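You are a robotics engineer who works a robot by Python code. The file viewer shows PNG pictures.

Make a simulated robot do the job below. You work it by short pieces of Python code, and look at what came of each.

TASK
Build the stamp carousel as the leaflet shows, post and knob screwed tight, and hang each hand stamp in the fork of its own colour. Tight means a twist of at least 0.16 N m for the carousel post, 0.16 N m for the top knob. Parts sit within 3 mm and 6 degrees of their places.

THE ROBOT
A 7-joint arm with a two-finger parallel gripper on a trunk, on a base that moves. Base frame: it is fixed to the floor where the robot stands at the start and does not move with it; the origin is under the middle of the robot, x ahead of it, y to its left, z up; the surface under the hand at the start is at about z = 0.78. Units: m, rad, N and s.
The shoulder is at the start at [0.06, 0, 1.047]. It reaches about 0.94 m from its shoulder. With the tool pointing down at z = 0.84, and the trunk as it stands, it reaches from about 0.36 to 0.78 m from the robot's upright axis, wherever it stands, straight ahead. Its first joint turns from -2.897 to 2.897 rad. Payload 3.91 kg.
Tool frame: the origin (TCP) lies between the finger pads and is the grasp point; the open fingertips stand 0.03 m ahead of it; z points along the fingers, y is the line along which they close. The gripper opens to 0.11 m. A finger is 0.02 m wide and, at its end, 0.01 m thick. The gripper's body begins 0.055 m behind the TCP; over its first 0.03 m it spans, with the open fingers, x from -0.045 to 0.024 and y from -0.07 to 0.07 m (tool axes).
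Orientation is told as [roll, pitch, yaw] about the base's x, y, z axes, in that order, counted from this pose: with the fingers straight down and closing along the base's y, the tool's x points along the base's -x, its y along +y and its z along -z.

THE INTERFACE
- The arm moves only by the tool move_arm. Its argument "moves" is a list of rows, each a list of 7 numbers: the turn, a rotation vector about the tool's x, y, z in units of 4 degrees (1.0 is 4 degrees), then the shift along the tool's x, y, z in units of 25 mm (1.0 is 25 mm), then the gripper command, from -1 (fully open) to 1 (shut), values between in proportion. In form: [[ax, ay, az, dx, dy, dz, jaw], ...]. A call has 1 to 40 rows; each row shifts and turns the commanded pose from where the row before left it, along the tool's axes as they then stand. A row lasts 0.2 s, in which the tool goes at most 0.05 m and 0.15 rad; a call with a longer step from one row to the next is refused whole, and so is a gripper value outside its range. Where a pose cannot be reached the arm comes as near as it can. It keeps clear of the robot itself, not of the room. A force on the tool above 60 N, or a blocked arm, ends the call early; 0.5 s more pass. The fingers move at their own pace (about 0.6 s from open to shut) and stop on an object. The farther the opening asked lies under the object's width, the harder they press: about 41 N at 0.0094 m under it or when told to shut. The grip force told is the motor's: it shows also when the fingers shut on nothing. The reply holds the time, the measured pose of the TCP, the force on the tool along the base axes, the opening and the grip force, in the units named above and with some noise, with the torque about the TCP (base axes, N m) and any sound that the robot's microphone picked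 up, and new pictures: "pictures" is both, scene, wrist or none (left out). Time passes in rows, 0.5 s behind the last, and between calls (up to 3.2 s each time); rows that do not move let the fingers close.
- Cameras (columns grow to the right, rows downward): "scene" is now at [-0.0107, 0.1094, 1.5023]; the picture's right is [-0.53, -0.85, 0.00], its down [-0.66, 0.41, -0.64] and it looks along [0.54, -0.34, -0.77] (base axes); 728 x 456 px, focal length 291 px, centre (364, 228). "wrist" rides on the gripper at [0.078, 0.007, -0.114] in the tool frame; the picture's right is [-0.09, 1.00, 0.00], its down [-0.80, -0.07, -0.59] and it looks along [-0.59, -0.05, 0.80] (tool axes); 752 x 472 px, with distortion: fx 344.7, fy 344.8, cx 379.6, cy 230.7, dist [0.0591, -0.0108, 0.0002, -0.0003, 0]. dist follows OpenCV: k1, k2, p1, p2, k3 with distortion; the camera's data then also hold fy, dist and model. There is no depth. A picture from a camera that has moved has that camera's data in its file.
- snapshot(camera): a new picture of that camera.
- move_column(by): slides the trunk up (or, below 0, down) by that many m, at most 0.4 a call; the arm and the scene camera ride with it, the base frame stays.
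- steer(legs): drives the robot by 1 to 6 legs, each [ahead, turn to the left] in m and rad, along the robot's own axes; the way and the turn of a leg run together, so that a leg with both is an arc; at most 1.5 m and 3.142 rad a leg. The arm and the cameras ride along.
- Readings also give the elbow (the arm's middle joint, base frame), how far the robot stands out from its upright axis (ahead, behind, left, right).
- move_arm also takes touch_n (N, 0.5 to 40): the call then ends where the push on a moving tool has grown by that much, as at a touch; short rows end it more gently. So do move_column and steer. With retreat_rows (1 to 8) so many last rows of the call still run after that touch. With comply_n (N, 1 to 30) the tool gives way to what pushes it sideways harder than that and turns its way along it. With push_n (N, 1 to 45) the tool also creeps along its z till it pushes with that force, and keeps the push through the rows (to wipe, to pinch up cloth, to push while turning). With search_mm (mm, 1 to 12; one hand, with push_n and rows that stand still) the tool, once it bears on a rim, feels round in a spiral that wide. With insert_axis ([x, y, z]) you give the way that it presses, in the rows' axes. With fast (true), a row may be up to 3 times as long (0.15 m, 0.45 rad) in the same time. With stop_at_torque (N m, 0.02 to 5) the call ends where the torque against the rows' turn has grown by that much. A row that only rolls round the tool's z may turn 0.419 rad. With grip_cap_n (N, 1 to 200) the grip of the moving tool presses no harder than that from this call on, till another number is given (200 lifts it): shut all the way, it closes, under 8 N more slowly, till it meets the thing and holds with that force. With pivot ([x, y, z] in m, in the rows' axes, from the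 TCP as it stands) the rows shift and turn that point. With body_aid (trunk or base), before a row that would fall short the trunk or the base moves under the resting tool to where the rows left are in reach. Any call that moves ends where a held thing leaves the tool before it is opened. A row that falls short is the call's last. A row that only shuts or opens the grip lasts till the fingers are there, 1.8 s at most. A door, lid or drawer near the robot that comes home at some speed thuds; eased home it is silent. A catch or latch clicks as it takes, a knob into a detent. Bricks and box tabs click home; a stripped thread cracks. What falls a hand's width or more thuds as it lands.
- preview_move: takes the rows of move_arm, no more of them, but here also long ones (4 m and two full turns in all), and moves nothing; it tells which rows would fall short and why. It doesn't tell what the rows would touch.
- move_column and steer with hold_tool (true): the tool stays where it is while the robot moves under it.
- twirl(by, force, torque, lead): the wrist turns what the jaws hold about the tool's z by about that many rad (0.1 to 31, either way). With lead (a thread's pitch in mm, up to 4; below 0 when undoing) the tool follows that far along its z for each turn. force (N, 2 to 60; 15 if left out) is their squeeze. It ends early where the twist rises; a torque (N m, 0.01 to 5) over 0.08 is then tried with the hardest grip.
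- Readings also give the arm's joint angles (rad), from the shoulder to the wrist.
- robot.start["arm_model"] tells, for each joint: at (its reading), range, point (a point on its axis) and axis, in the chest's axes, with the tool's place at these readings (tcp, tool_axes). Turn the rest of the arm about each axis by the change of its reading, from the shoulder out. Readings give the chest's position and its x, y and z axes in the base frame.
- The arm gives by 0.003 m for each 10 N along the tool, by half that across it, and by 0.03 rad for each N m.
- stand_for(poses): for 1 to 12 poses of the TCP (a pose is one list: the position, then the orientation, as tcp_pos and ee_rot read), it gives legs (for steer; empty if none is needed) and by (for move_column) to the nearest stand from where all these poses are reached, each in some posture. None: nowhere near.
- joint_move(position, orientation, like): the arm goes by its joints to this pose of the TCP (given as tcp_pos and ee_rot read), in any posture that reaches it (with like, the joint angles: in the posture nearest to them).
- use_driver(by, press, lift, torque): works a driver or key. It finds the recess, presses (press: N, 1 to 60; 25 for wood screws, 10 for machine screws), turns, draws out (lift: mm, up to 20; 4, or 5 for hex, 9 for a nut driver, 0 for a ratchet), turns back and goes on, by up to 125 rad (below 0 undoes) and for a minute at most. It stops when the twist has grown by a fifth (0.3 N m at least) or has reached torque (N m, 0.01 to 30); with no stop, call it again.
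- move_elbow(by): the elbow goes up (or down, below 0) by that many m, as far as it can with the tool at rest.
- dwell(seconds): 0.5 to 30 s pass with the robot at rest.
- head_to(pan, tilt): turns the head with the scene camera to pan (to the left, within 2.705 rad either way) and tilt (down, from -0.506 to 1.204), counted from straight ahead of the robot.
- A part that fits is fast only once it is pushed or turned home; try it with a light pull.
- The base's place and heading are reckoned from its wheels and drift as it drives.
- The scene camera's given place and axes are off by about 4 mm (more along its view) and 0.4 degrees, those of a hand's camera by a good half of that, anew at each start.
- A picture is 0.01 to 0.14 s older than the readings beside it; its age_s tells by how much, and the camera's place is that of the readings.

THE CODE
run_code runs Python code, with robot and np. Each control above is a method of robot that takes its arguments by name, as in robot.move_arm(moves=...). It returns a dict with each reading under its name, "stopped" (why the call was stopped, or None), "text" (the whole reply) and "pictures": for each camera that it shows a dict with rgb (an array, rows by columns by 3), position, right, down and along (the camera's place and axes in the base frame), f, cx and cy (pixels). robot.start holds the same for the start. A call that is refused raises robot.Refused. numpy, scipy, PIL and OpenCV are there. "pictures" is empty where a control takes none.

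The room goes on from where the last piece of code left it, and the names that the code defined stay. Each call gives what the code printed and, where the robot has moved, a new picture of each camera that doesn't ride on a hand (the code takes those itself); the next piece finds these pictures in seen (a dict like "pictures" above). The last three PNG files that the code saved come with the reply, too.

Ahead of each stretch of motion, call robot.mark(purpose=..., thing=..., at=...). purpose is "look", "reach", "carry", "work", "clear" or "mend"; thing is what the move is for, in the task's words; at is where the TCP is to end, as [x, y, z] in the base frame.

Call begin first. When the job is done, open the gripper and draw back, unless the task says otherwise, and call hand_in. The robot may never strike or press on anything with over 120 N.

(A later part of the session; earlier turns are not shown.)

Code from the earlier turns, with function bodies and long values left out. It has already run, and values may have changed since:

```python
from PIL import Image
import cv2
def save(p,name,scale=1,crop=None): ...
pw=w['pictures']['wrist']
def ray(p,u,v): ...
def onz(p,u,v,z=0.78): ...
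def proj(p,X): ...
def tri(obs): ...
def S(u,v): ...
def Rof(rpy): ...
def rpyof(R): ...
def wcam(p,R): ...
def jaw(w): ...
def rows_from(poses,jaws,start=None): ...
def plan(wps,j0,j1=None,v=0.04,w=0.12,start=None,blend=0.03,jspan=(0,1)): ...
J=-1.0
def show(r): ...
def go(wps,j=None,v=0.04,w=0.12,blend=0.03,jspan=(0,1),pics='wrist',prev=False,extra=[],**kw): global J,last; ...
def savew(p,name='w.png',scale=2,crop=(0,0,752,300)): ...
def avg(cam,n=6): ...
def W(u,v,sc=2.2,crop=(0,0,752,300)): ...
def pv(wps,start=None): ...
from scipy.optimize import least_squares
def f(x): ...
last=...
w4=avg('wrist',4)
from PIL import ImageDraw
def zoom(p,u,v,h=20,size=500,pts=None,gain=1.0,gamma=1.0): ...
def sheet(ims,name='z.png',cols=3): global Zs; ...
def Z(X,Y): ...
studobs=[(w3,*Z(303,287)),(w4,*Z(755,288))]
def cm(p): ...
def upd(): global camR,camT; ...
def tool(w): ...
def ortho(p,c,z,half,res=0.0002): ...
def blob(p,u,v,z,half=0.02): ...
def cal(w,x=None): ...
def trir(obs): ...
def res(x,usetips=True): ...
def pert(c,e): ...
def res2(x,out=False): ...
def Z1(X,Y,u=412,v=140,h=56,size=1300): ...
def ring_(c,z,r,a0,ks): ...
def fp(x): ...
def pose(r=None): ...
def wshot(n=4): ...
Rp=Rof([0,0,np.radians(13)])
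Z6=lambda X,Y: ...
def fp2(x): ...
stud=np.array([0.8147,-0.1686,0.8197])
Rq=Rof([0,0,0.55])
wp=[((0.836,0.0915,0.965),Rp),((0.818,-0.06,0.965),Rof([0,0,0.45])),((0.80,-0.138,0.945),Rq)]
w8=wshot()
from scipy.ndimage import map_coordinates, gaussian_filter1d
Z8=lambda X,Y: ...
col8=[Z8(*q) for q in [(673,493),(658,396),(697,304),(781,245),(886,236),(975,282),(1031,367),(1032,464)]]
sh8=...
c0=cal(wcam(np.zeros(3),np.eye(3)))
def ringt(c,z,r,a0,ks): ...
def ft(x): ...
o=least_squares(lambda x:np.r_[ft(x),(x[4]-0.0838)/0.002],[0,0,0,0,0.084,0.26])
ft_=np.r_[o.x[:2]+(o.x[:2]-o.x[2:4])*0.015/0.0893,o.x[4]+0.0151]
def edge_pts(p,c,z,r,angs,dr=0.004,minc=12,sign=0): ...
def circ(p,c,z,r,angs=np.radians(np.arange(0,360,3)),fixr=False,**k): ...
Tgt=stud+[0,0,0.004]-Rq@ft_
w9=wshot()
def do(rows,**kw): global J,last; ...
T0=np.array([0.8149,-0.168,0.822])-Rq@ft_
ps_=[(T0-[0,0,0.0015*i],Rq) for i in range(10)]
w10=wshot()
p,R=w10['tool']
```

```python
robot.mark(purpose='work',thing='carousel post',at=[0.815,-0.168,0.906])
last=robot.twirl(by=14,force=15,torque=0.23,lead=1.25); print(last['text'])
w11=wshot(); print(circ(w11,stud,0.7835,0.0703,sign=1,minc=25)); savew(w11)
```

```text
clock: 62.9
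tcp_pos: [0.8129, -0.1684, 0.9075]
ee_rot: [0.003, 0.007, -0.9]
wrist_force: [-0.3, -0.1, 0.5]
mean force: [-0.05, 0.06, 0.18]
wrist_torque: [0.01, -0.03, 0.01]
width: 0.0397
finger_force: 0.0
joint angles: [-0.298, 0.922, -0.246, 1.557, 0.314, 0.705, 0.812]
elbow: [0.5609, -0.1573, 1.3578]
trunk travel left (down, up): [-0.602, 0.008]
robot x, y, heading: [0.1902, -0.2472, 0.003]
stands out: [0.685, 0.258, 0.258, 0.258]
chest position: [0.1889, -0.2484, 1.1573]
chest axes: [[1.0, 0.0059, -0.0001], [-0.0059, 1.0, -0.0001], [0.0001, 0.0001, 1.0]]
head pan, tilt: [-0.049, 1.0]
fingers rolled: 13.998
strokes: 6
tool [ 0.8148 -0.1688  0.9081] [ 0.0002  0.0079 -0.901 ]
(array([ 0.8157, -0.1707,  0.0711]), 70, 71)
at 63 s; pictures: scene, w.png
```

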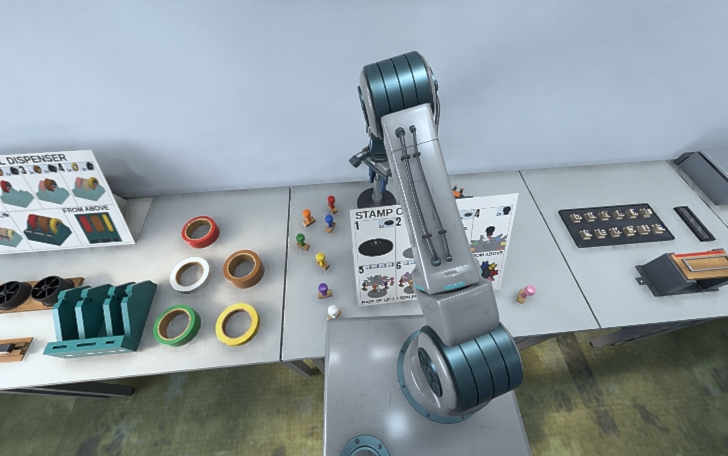

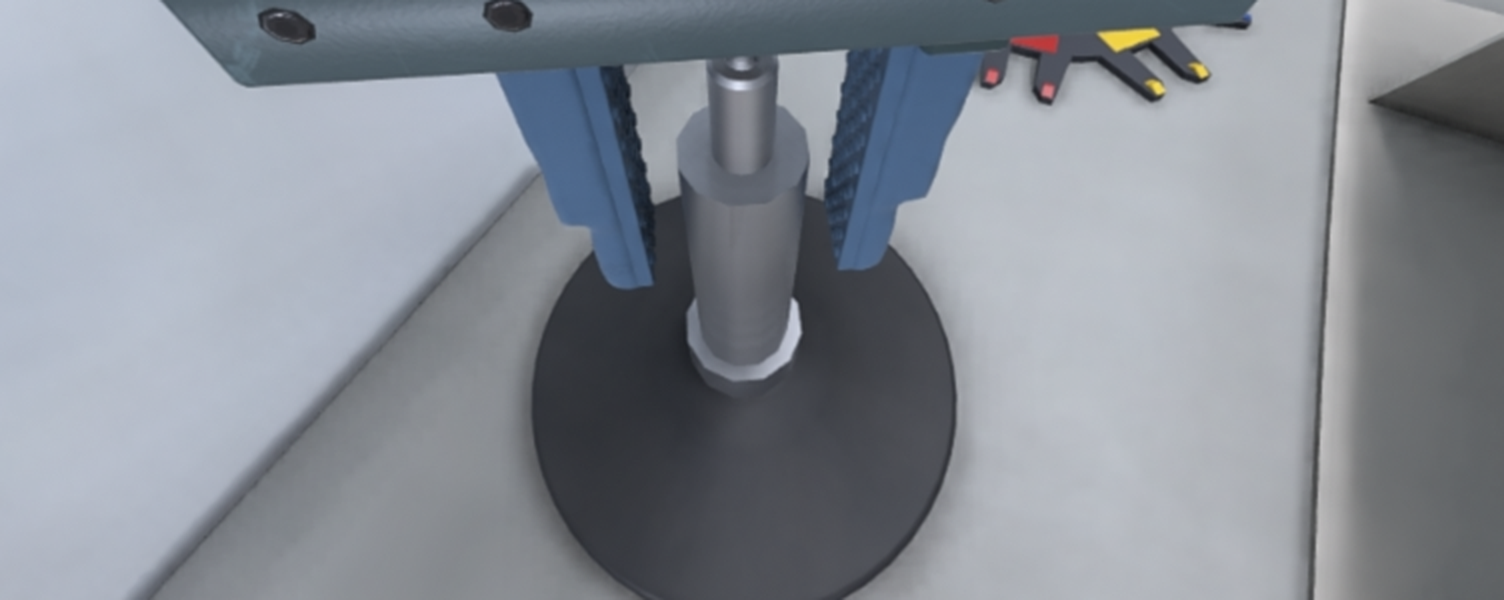

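```python
r=do([[0,0,-a/4,0,0,0,jaw(0.04)] for a in (14,23,23,23,23,14)])
last=robot.twirl(by=12.5,force=15,torque=0.23,lead=1.25); print(last['text'])
w12=wshot(); print(circ(w12,stud,0.7835,0.0703,sign=1,minc=25)); savew(w12)
```

```text
{'stopped': None, 'clock': 64.5, 'tcp_pos': [0.8155, -0.1694, 0.9079], 'ee_rot': [0.01, -0.005, 1.2], 'wrist_force': [-0.3, -0.4, -0.4], 'wrist_torque': [0.02, 0.01, 0.0], 'width': 0.0397, 'finger_force': 0.1, 'joint angles': [0.042, 0.925, 0.255, 1.553, -0.3, 0.709, -0.848]}
["joints allow a turn about the tool's z of: [4.712, -2.618]"]
clock: 98.7
tcp_pos: [0.8152, -0.1679, 0.9031]
ee_rot: [-0.002, 0.01, -0.286]
wrist_force: [-0.2, 0.1, -0.2]
mean force: [0.06, 0.38, 0.43]
wrist_torque: [0.03, 0.01, 0.0]
width: 0.0406
finger_force: 0.0
joint angles: [-0.18, 0.918, -0.07, 1.548, 0.093, 0.688, 0.36]
elbow: [0.5688, -0.1905, 1.3575]
trunk travel left (down, up): [-0.602, 0.008]
robot x, y, heading: [0.1902, -0.2472, 0.003]
stands out: [0.678, 0.258, 0.258, 0.258]
chest position: [0.1889, -0.2484, 1.1573]
chest axes: [[1.0, 0.0059, -0.0001], [-0.0059, 1.0, -0.0001], [0.0001, 0.0001, 1.0]]
head pan, tilt: [-0.049, 1.0]
fingers rolled: 10.873
strokes: 7
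stopped: the twist at the wrist rose to the torque asked for
tool [ 0.8141 -0.1684  0.904 ] [-0.0017  0.0113 -0.2863]
(array([ 0.8149, -0.1692,  0.0711]), 70, 71)
at 99 s; pictures: scene, w.png
```

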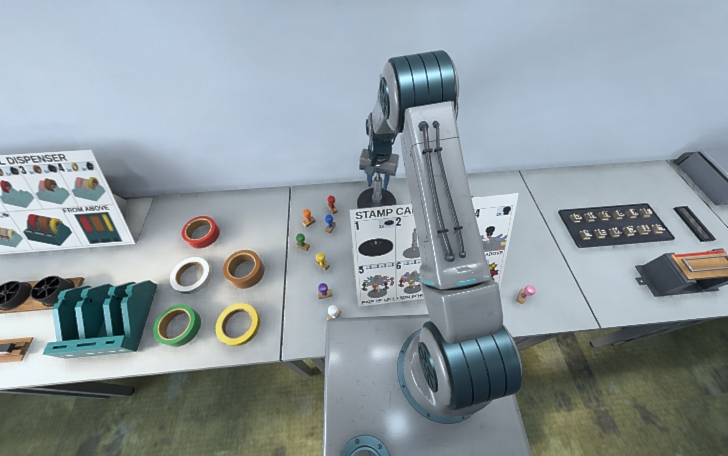

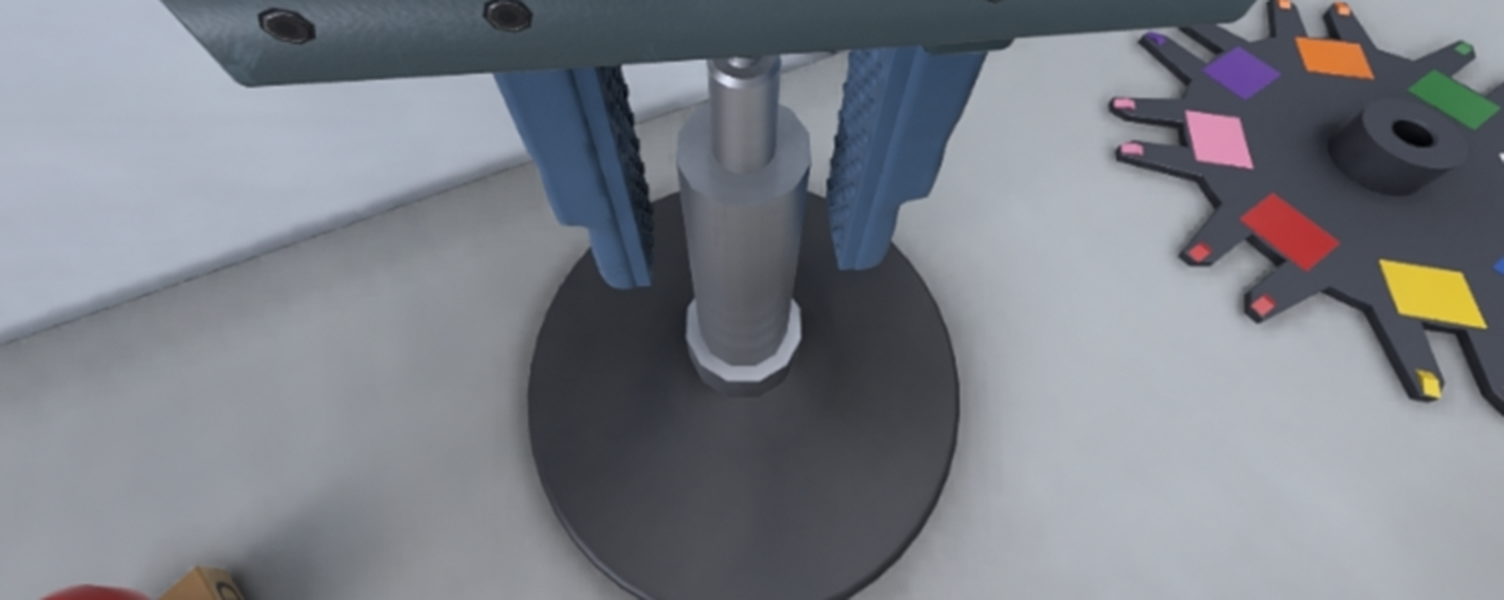

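```python
hub=np.array([0.8004,-0.4276,0.8031])
p,R=pose(); J=jaw(0.0406)
Rw=Rof([0,0,-0.6])
robot.mark(purpose='reach',thing='fork wheel',at=[hub[0],hub[1],0.818])
r=go([((p[0],p[1],1.005),Rof([0,0,-0.29])),((0.806,-0.30,0.99),Rof([0,0,-0.45])),((hub[0],hub[1],0.90),Rw),((hub[0],hub[1],0.85),Rw)],j=jaw(0.05),v=0.035,blend=0.022)
w13=wshot(); savew(w13)
hb=circ(w13,hub,hub[2],0.0066,dr=0.003,sign=1,minc=5); print(hb)
an=np.radians(np.arange(0,360,15))
def cpts(c,z,r): return np.stack([c[0]+r*np.cos(an),c[1]+r*np.sin(an),np.full(len(an),z)],1)
zoom(w13,380,160,70,1000,proj(w13,np.vstack([cpts(hb[0],hub[2],hb[0][2]),cpts(hb[0],hub[2],0.016),cpts(hb[0],0.784,0.016)])),gamma=.7).save('z1.png')
```

```text
{'stopped': None, 'clock': 102.0, 'tcp_pos': [0.8034, -0.4268, 0.8495], 'ee_rot': [-0.002, 0.0, -0.591], 'wrist_force': [-0.1, 0.4, 0.1], 'wrist_torque': [0.01, -0.03, 0.01], 'width': 0.0493, 'finger_force': 0.1, 'joint angles': [0.241, 1.044, -0.119, 1.477, 0.171, 0.632, 0.159]}
tool [ 0.803  -0.4284  0.8492] [-0.0037  0.0011 -0.5937]
(array([ 0.8009, -0.4295,  0.0064]), 106, 120)
at 102 s; pictures: scene, w.png, z1.png
```

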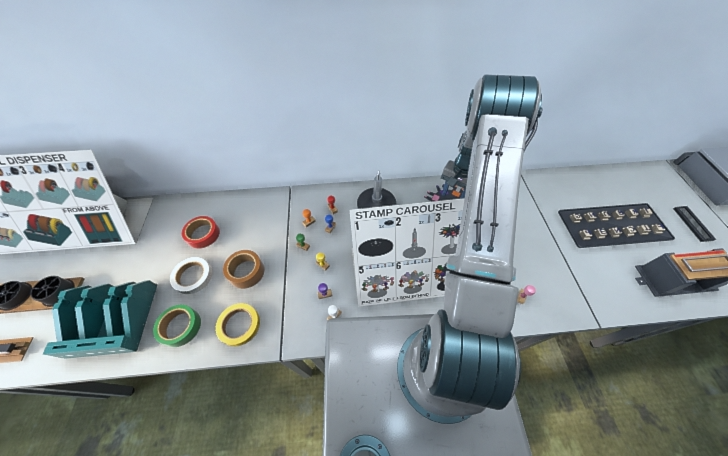

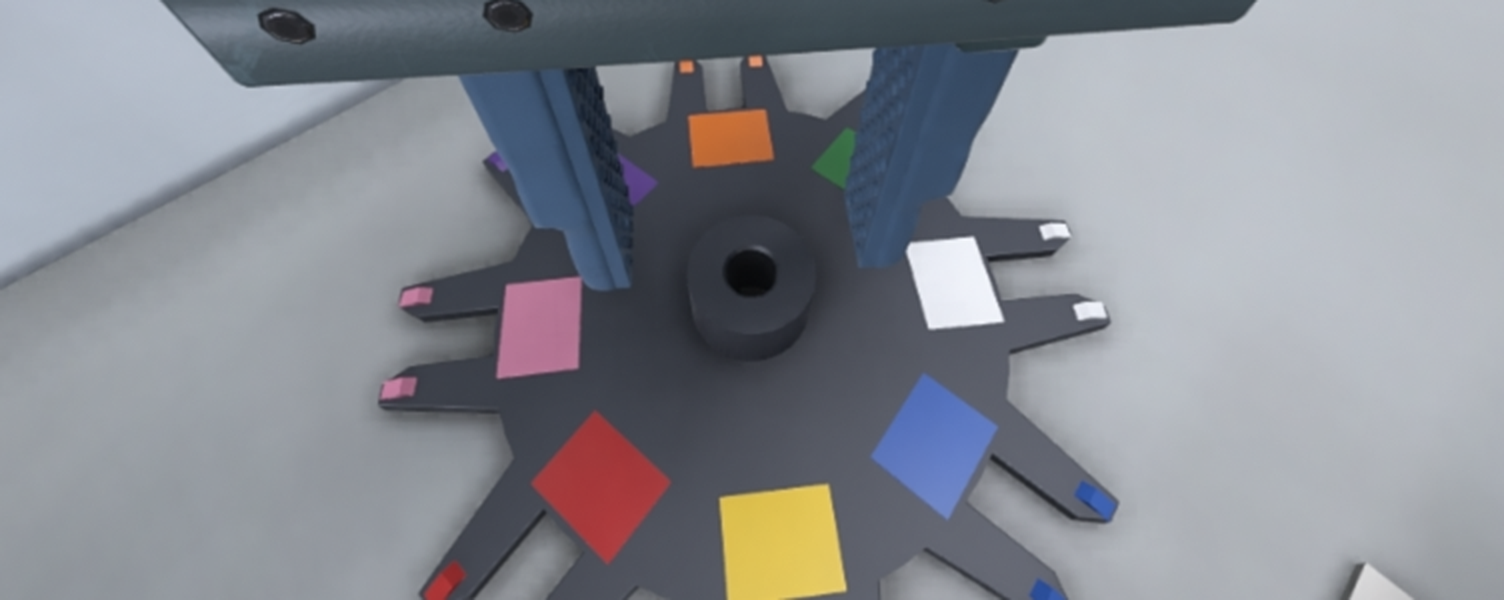

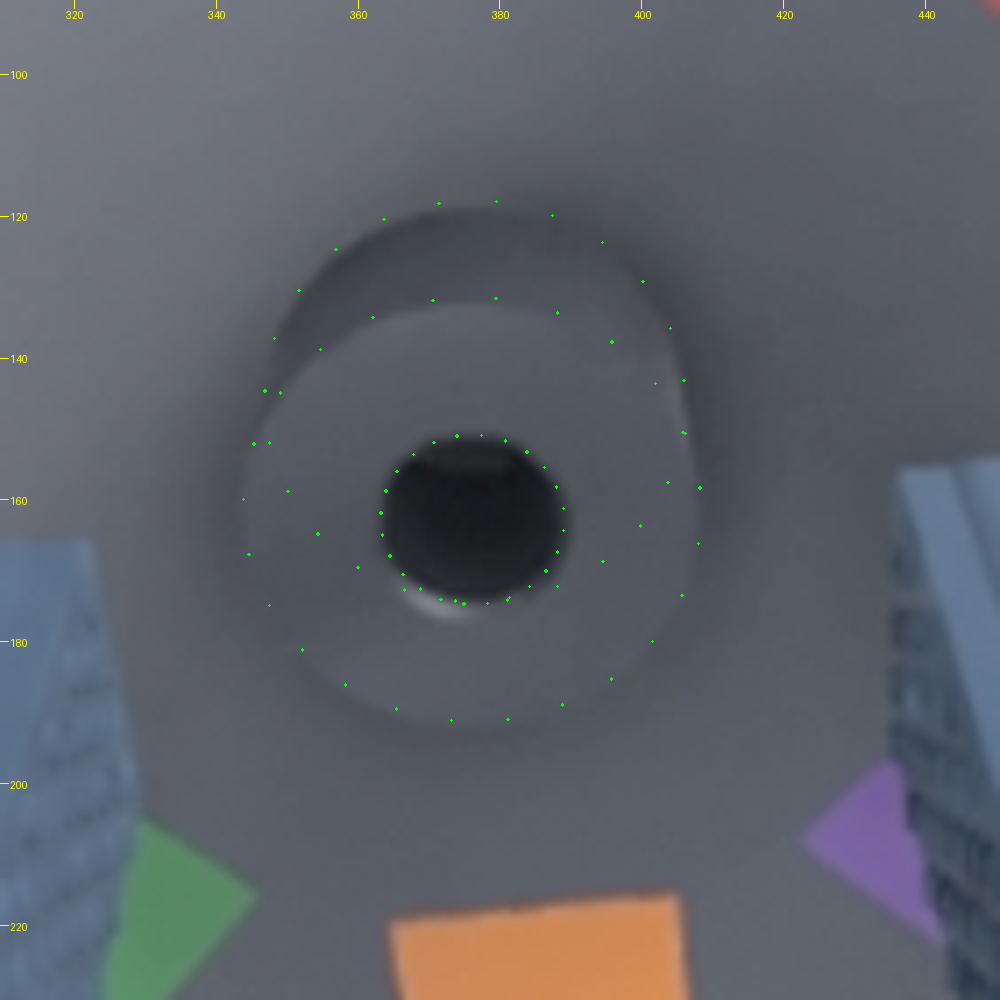

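```python
hc=np.array([0.8011,-0.4296])
def polar_ortho(p,c,ang,z,r0,r1,hw,res=0.0001,gamma=0.8):
    e=np.array([np.cos(ang),np.sin(ang)]);t=np.array([-e[1],e[0]])
    rr,tt=np.meshgrid(np.arange(r0,r1,res),np.arange(hw,-hw,-res))
    X=np.stack([c[0]+rr*e[0]+tt*t[0],c[1]+rr*e[1]+tt*t[1],np.full(rr.shape,z)],-1)
    uv=proj(p,X.reshape(-1,3)).astype(np.float32).reshape(*rr.shape,2)
    a=cv2.remap(p['rgb'],uv[...,0],uv[...,1],cv2.INTER_CUBIC); im=Image.fromarray(((a/255.)**gamma*255).astype(np.uint8)); d=ImageDraw.Draw(im)
    for k in range(int(np.ceil(r0*200)),int(r1*200)+1): X_=(k/200-r0)/res; d.line([(X_,0),(X_,10)],fill='yellow'); d.text((X_-5,12),str(k*5),fill='yellow'); d.line([(X_,hw/res-3),(X_,hw/res+3)],fill='yellow')
    for k in range(-int(hw*200),int(hw*200)+1): Y=(hw-k/200)/res; d.line([(0,Y),(10,Y)],fill='yellow'); d.text((12,Y-5),str(k*5),fill='yellow')
    return im
for n,q in dict(pink=(540,327),red=(601,486),blue=(934,445),white=(955,283),orange=(731,138)).items():
    C_=blob(w13,*W(*q,2),0.7845)[1]; d=C_[:2]-hc; print(n,np.degrees(np.arctan2(d[1],d[0])),np.linalg.norm(d))
polar_ortho(w13,hc,np.radians(57),0.7845,0.035,0.115,0.028,0.00007).save('z1.png')
r=go([((hc[0],hc[1],0.838),Rw),((hc[0],hc[1],0.8178),Rw)],v=0.016,blend=0.008,extra=[[0]*6+[1.0]])
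w14=wshot(); savew(w14)
```

```text
pink 57.34152601827375 0.05537562247527071
red 102.5504590465628 0.055410903346228904
blue -167.38575643223086 0.05591135217127332
white -122.64673951753394 0.056026652264306635
orange -32.891009883546026 0.05570399498568784
{'stopped': None, 'clock': 103.9, 'tcp_pos': [0.8011, -0.4284, 0.8174], 'ee_rot': [0.003, -0.005, -0.6], 'wrist_force': [0.2, 0.5, 0.1], 'wrist_torque': [-0.04, -0.03, 0.01], 'width': 0.0311, 'finger_force': 41.0, 'joint angles': [0.253, 1.105, -0.108, 1.461, 0.18, 0.579, 0.155]}
tool [ 0.802  -0.4296  0.817 ] [ 0.0034 -0.0047 -0.601 ]
at 104 s; pictures: scene, z1.png, w.png
```

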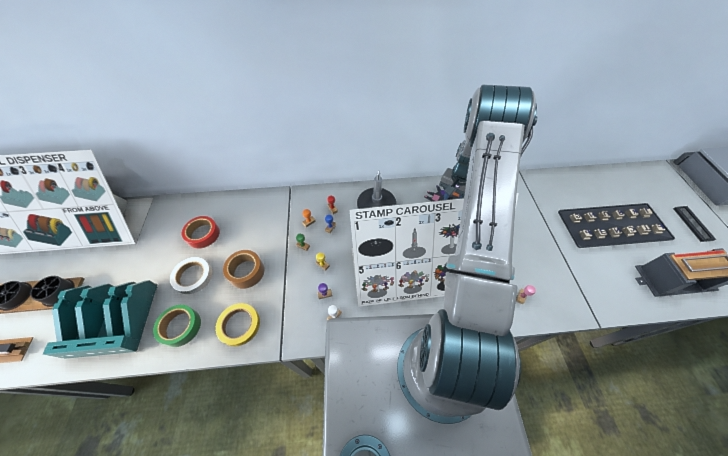

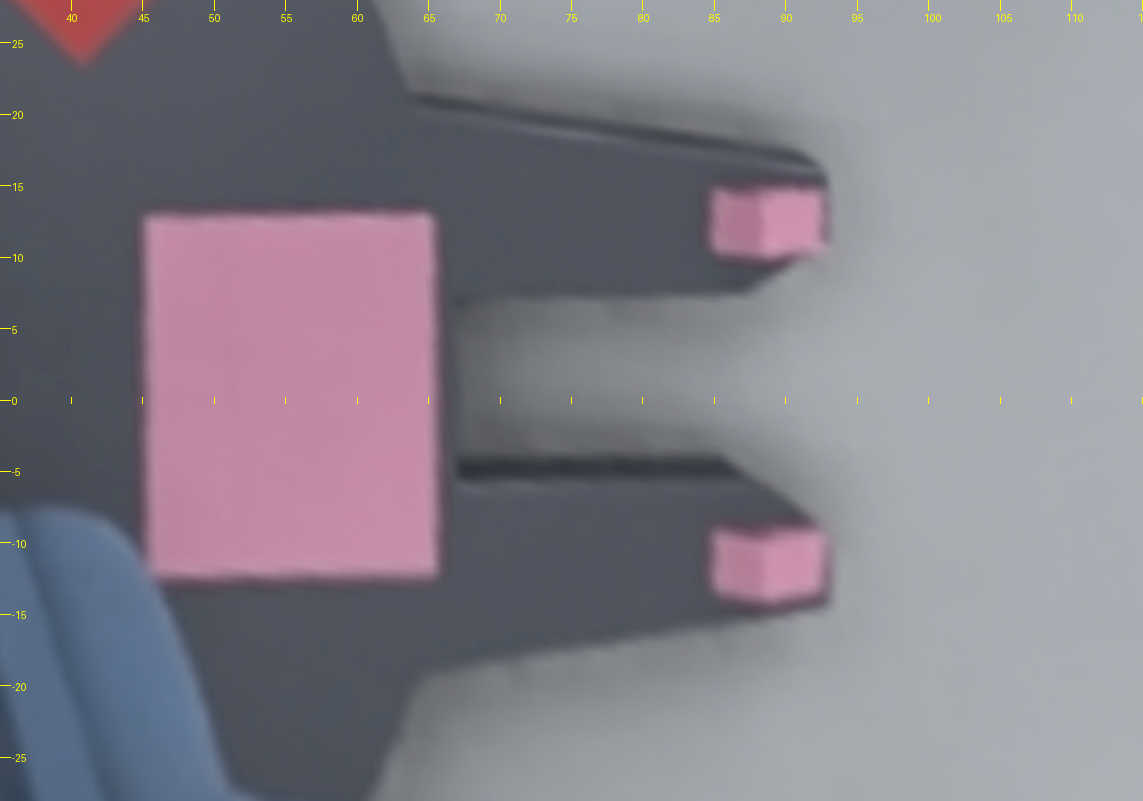

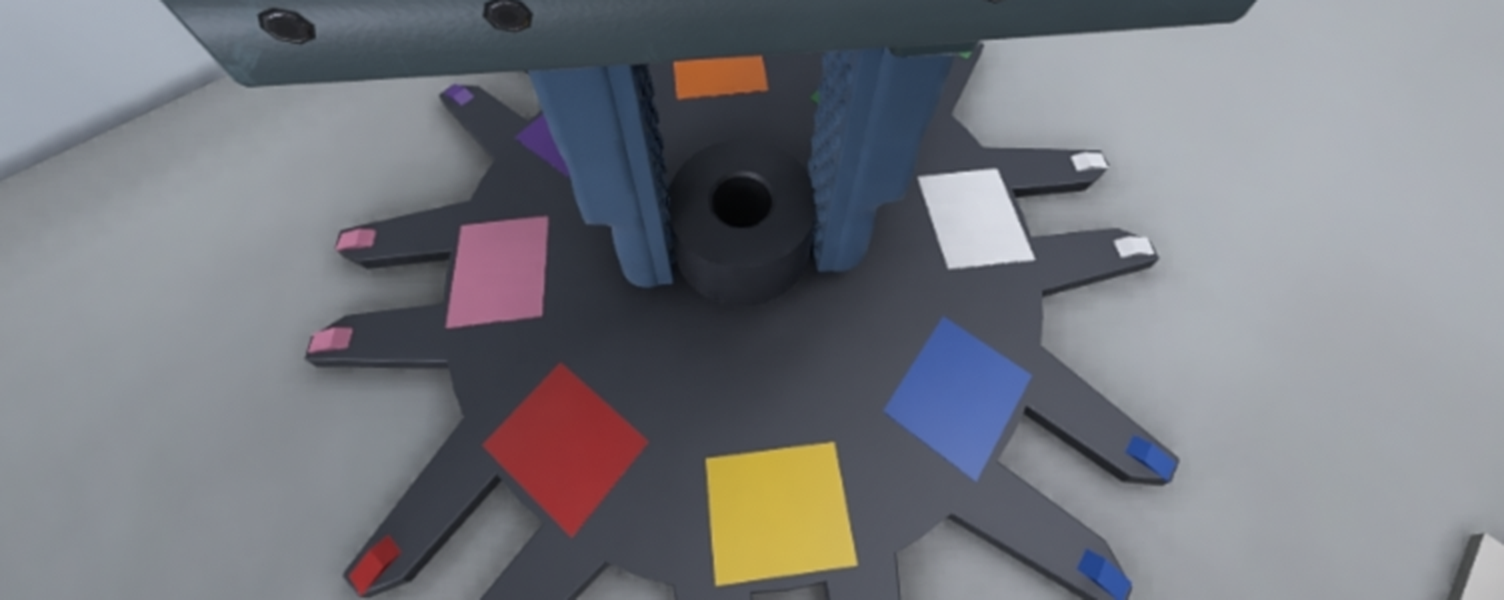

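```python
def totool(w):
    c=dict(c0); c['rgb']=w['rgb']; return c
zt=0.817-hub[2]
hb=circ(totool(w14),[0,0],zt,0.0064,dr=0.003,sign=1,minc=5); print(hb)
Cx=np.array([0.8148,-0.1682])
Rk=Rof([0,0,0.82])
robot.mark(purpose='carry',thing='fork wheel',at=[Cx[0],Cx[1],0.948])
r=go([((hc[0],hc[1],0.86),Rw),((0.80,-0.39,1.005),Rof([0,0,0.1])),((Cx[0],Cx[1],1.005),Rk),((Cx[0],Cx[1],0.992),Rk)],v=0.035,blend=0.04)
w15=wshot(); savew(w15)
hb=circ(totool(w15),[0,0],zt,0.0064,dr=0.003,sign=1,minc=5); print(hb)
redT=np.array([0.7949,-0.0139,0.844]); print(proj(w15,redT))
print('w12 check',[blob(w12,*W(*q,2),0.7845)[1] for q in [(1290,232),(1218,140)]])
```

```text
(array([-0.0002,  0.0001,  0.0063]), 120, 120)
{'stopped': None, 'clock': 107.3, 'tcp_pos': [0.8135, -0.1665, 0.9942], 'ee_rot': [0.005, -0.004, 0.813], 'wrist_force': [0.8, -0.5, -1.5], 'wrist_torque': [0.0, 0.04, 0.01], 'width': 0.0311, 'finger_force': 41.1, 'joint angles': [0.005, 0.761, 0.208, 1.564, -0.187, 0.836, -0.536]}
tool [ 0.8141 -0.1678  0.9935] [ 0.0026 -0.001   0.8142]
(array([-0.0002,  0.0003,  0.0065]), 101, 120)
[[523.7292 203.5881]]
w12 check [array([ 0.7878, -0.3741,  0.7845]), array([ 0.8297, -0.3815,  0.7845])]
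at 107 s; pictures: scene, w.png
```

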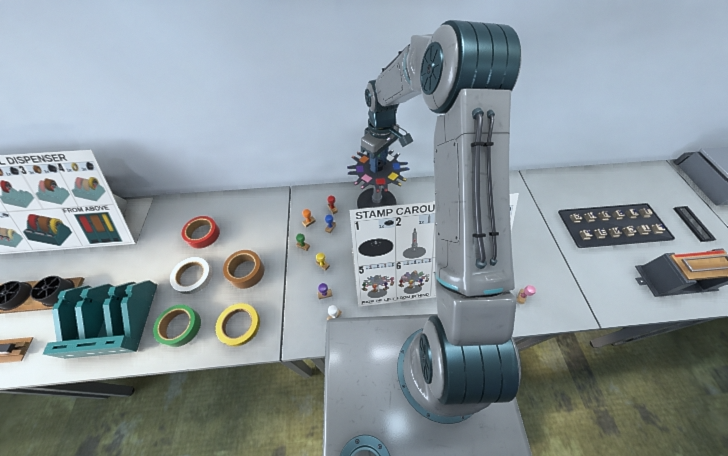

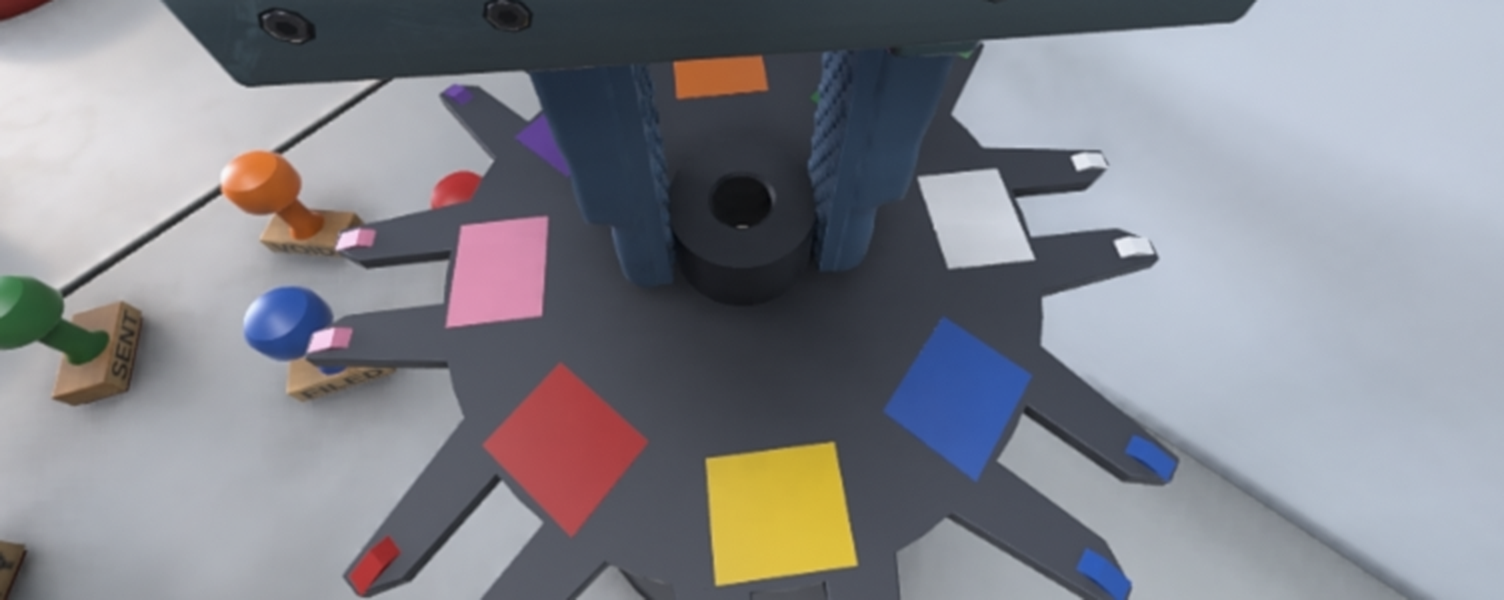

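```python
zs=[0.989,0.984,0.979,0.975,0.972,0.969,0.966,0.962,0.958,0.954,0.951,0.949,0.9475,0.946,0.9445]
r=do(rows_from([(np.array([Cx[0],Cx[1],z]),Rk) for z in zs],[1]*len(zs)),touch_n=5)
w16=wshot(); savew(w16); zoom(w16,380,190,70,800,gamma=.7).save('z1.png')
```

```text
{'stopped': "stopped in row 15: the force on the tool changed by as much as was asked; the commanded pose now lies on the row's line, as far along as the tool got", 'clock': 110.9, 'tcp_pos': [0.8146, -0.1682, 0.9485], 'ee_rot': [0.004, -0.003, 0.825], 'wrist_force': [-0.8, -0.7, 0.5], 'wrist_torque': [-0.02, 0.0, 0.01], 'width': 0.0311, 'finger_force': 40.9, 'joint angles': [0.0, 0.84, 0.195, 1.567, -0.204, 0.756, -0.536]}
["joints allow a turn about the tool's z of: [4.363, -2.967]", "stopped in row 15: the force on the tool changed by as much as was asked; the commanded pose now lies on the row's line, as far along as the tool got"]
tool [ 0.8152 -0.17    0.9483] [ 0.0025 -0.0023  0.8216]
at 111 s; pictures: scene, w.png, z1.png
```

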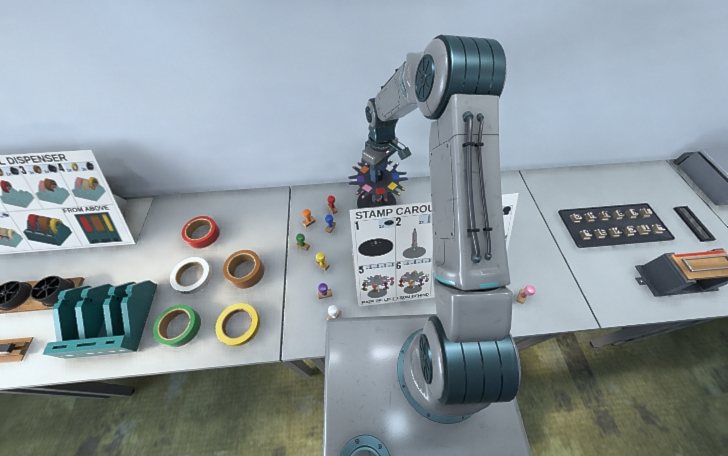

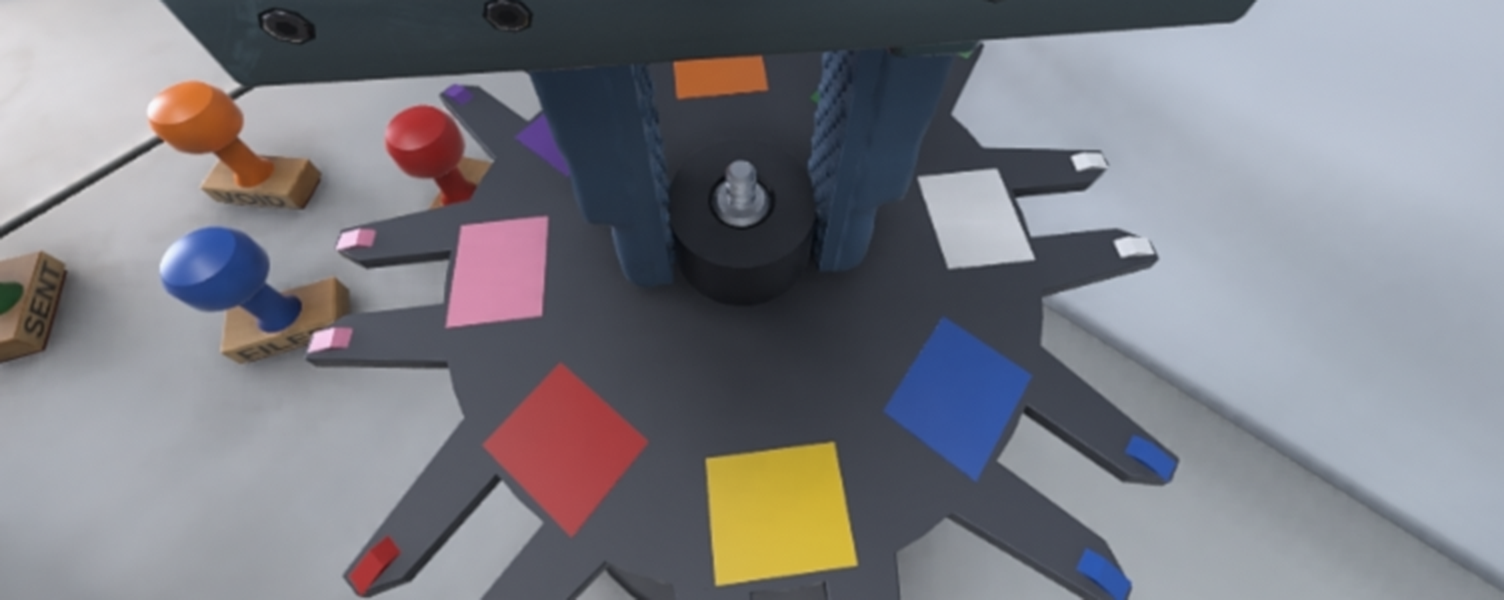

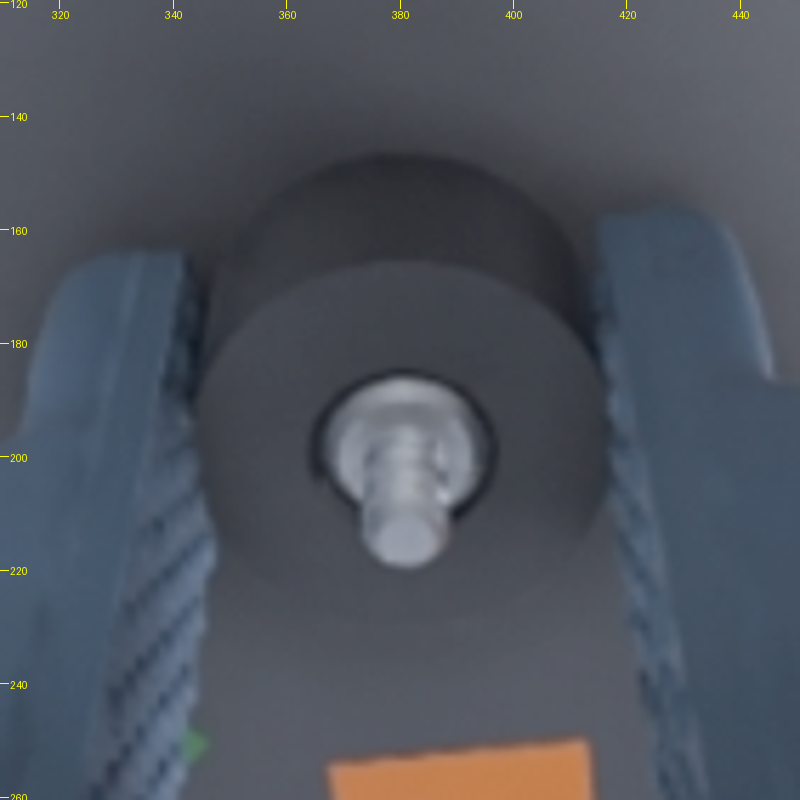

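```python
p,R=pose()
robot.mark(purpose='clear',thing='fork wheel',at=[0.76,-0.20,1.14])
ps_,js=plan([((p[0],p[1],1.03),Rk),((0.78,-0.18,1.14),Rof([0,0,0.45])),((0.70,-0.22,1.145),Rof([0,0,0.2]))],jaw(0.05),v=0.04)
r=do([[0]*6+[jaw(0.05)]]+rows_from(ps_,js))
w17=wshot(); savew(w17)
kn=onz(pw,479/2-.5,197/2-.5,0.81); print(kn)
robot.mark(purpose='reach',thing='top knob',at=[kn[0],kn[1]+0.008,0.825])
last=robot.steer(legs=[[-0.15,0]]); print(last['text'])
w18=wshot(); savew(w18,'w2.png')
for yw in (0,):
    go([((0.42,-0.28,1.10),Rof([0,0,yw])),((0.385,-0.29,0.92),Rof([0,0,yw])),((0.378,-0.29,0.82),Rof([0,0,yw]))],prev=True)
```

```text
{'stopped': None, 'clock': 113.6, 'tcp_pos': [0.6975, -0.2188, 1.1454], 'ee_rot': [-0.004, -0.006, 0.2], 'wrist_force': [0.2, 1.2, 0.0], 'wrist_torque': [0.01, -0.02, 0.02], 'width': 0.0501, 'finger_force': 0.0, 'joint angles': [0.023, 0.269, 0.098, 1.89, -0.033, 0.979, -0.105]}
["joints allow a turn about the tool's z of: [3.316, -3.84]"]
tool [ 0.6993 -0.2184  1.1454] [-0.0053 -0.0032  0.2004]
[ 0.3778 -0.3     0.81  ]
clock: 115.2
tcp_pos: [0.5493, -0.2202, 1.1452]
ee_rot: [-0.004, -0.004, 0.202]
wrist_force: [0.3, -0.7, 0.3]
wrist_torque: [-0.02, -0.05, 0.0]
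width: 0.0501
finger_force: 0.0
joint angles: [0.021, 0.271, 0.098, 1.887, -0.035, 0.983, -0.105]
elbow: [0.2382, -0.2445, 1.5129]
trunk travel left (down, up): [-0.602, 0.008]
robot x, y, heading: [0.0414, -0.2457, 0.01]
stands out: [0.557, 0.256, 0.258, 0.258]
chest position: [0.0398, -0.2497, 1.1564]
chest axes: [[1.0, 0.0054, 0.0006], [-0.0054, 1.0, -0.0001], [-0.0006, 0.0001, 1.0]]
head pan, tilt: [-0.049, 1.0]
tool [ 0.5499 -0.2195  1.1448] [-0.0031 -0.0012  0.2016]
12 every row is in reach
at 115 s; pictures: scene, w.png, w2.png
```

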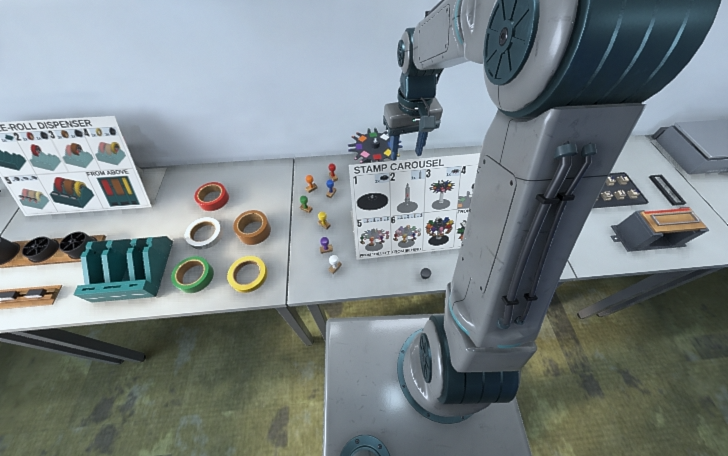

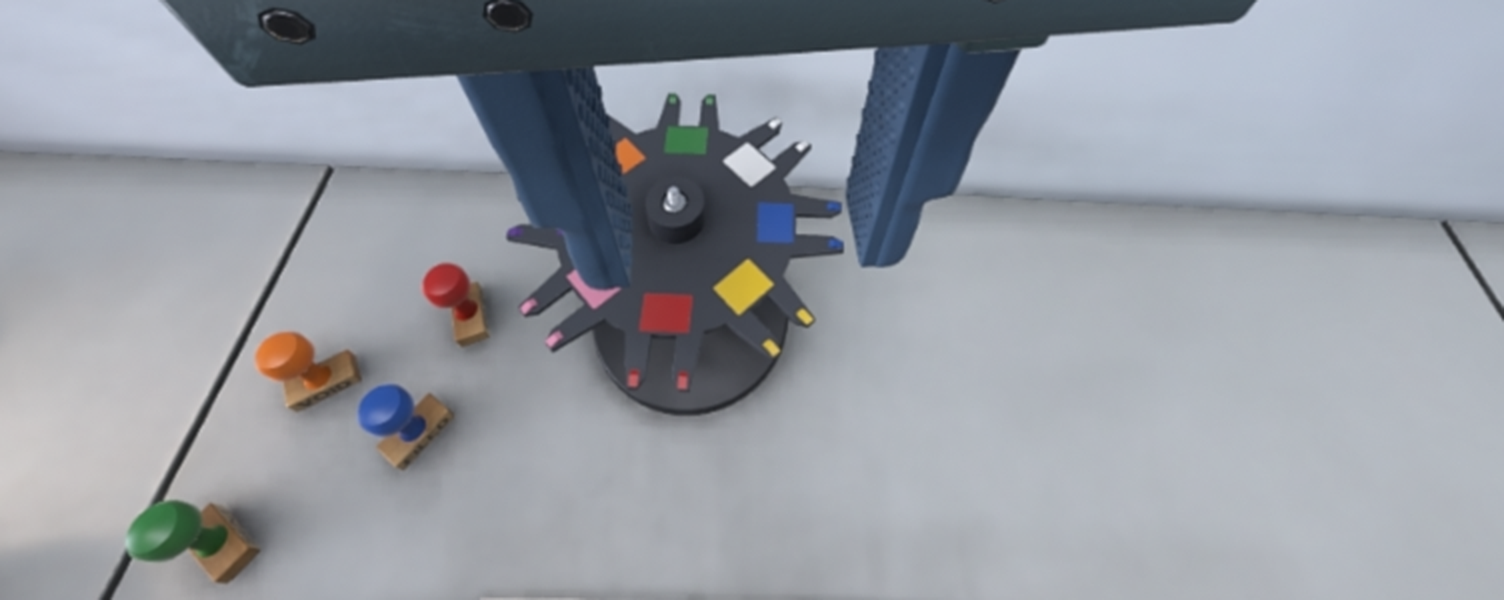

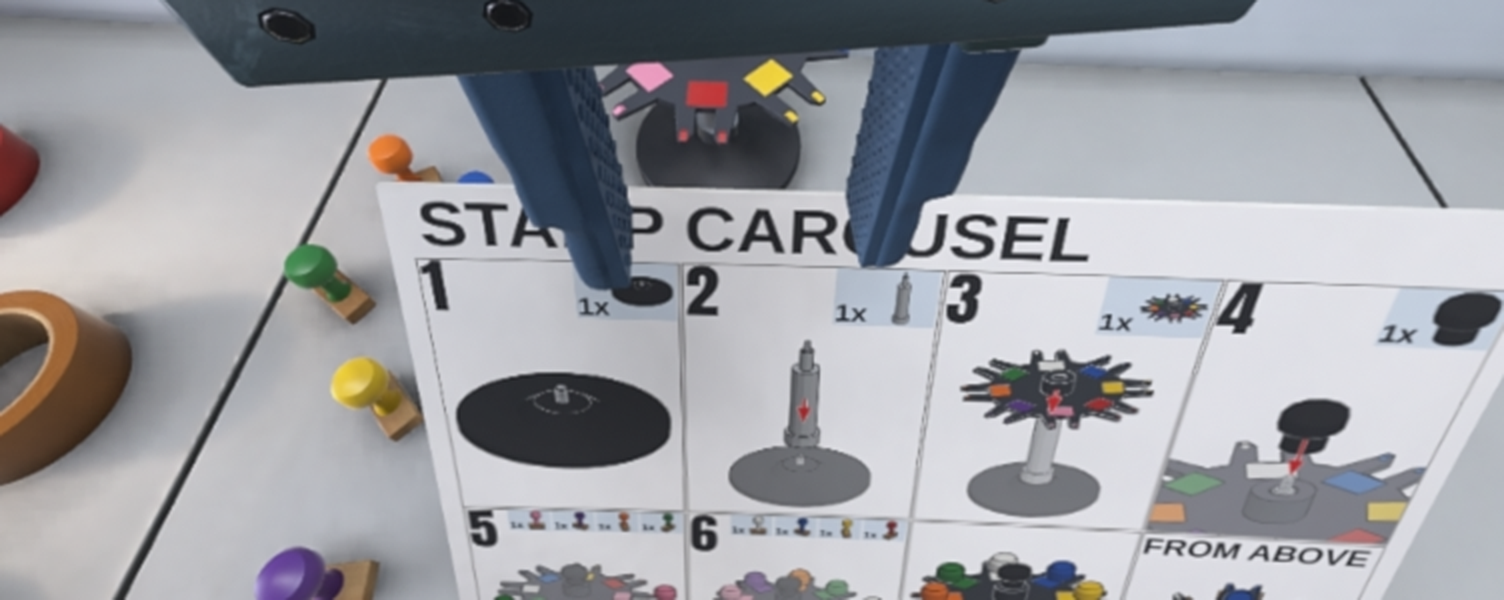

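```python
s6=avg('scene'); print(onz(s6,426,272,0.81))
r=go([((0.42,-0.28,1.13),Rof([0,0,0.06])),((0.385,-0.32,1.01),Rof([0,0,0.0]))],j=jaw(0.06),blend=0.05)
w19=wshot(); savew(w19,'w.png',3,(130,0,640,280))
r=go([((0.378,-0.293,0.87),Rof([0,0,0.0]))])
w20=wshot(); 
sheet([zoom(w19,*proj(w19,[0.378,-0.293,0.80])[0],35,750,gamma=.7),zoom(w20,*proj(w20,[0.378,-0.293,0.80])[0],60,750,gamma=.7)])
```

```text
[ 0.3798 -0.3006  0.81  ]
{'stopped': None, 'clock': 117.3, 'tcp_pos': [0.3863, -0.3213, 1.0093], 'ee_rot': [0.006, 0.002, 0.003], 'wrist_force': [0.0, 0.5, 0.5], 'wrist_torque': [-0.02, 0.04, -0.01], 'width': 0.0588, 'finger_force': 0.0, 'joint angles': [0.216, 0.216, -0.04, 2.508, 0.033, 0.419, -0.283]}
tool [ 0.3866 -0.3206  1.0098] [0.0043 0.003  0.005 ]
{'stopped': None, 'clock': 118.9, 'tcp_pos': [0.3765, -0.2927, 0.8698], 'ee_rot': [-0.004, -0.005, -0.005], 'wrist_force': [-0.1, 0.4, 0.2], 'wrist_torque': [0.0, -0.03, 0.01], 'width': 0.0588, 'finger_force': 0.0, 'joint angles': [0.161, 0.686, 0.002, 2.538, 0.066, -0.089, -0.216]}
tool [ 0.3771 -0.2914  0.8707] [-0.0056 -0.0049 -0.0072]
at 119 s; pictures: scene, w.png, z.png
```

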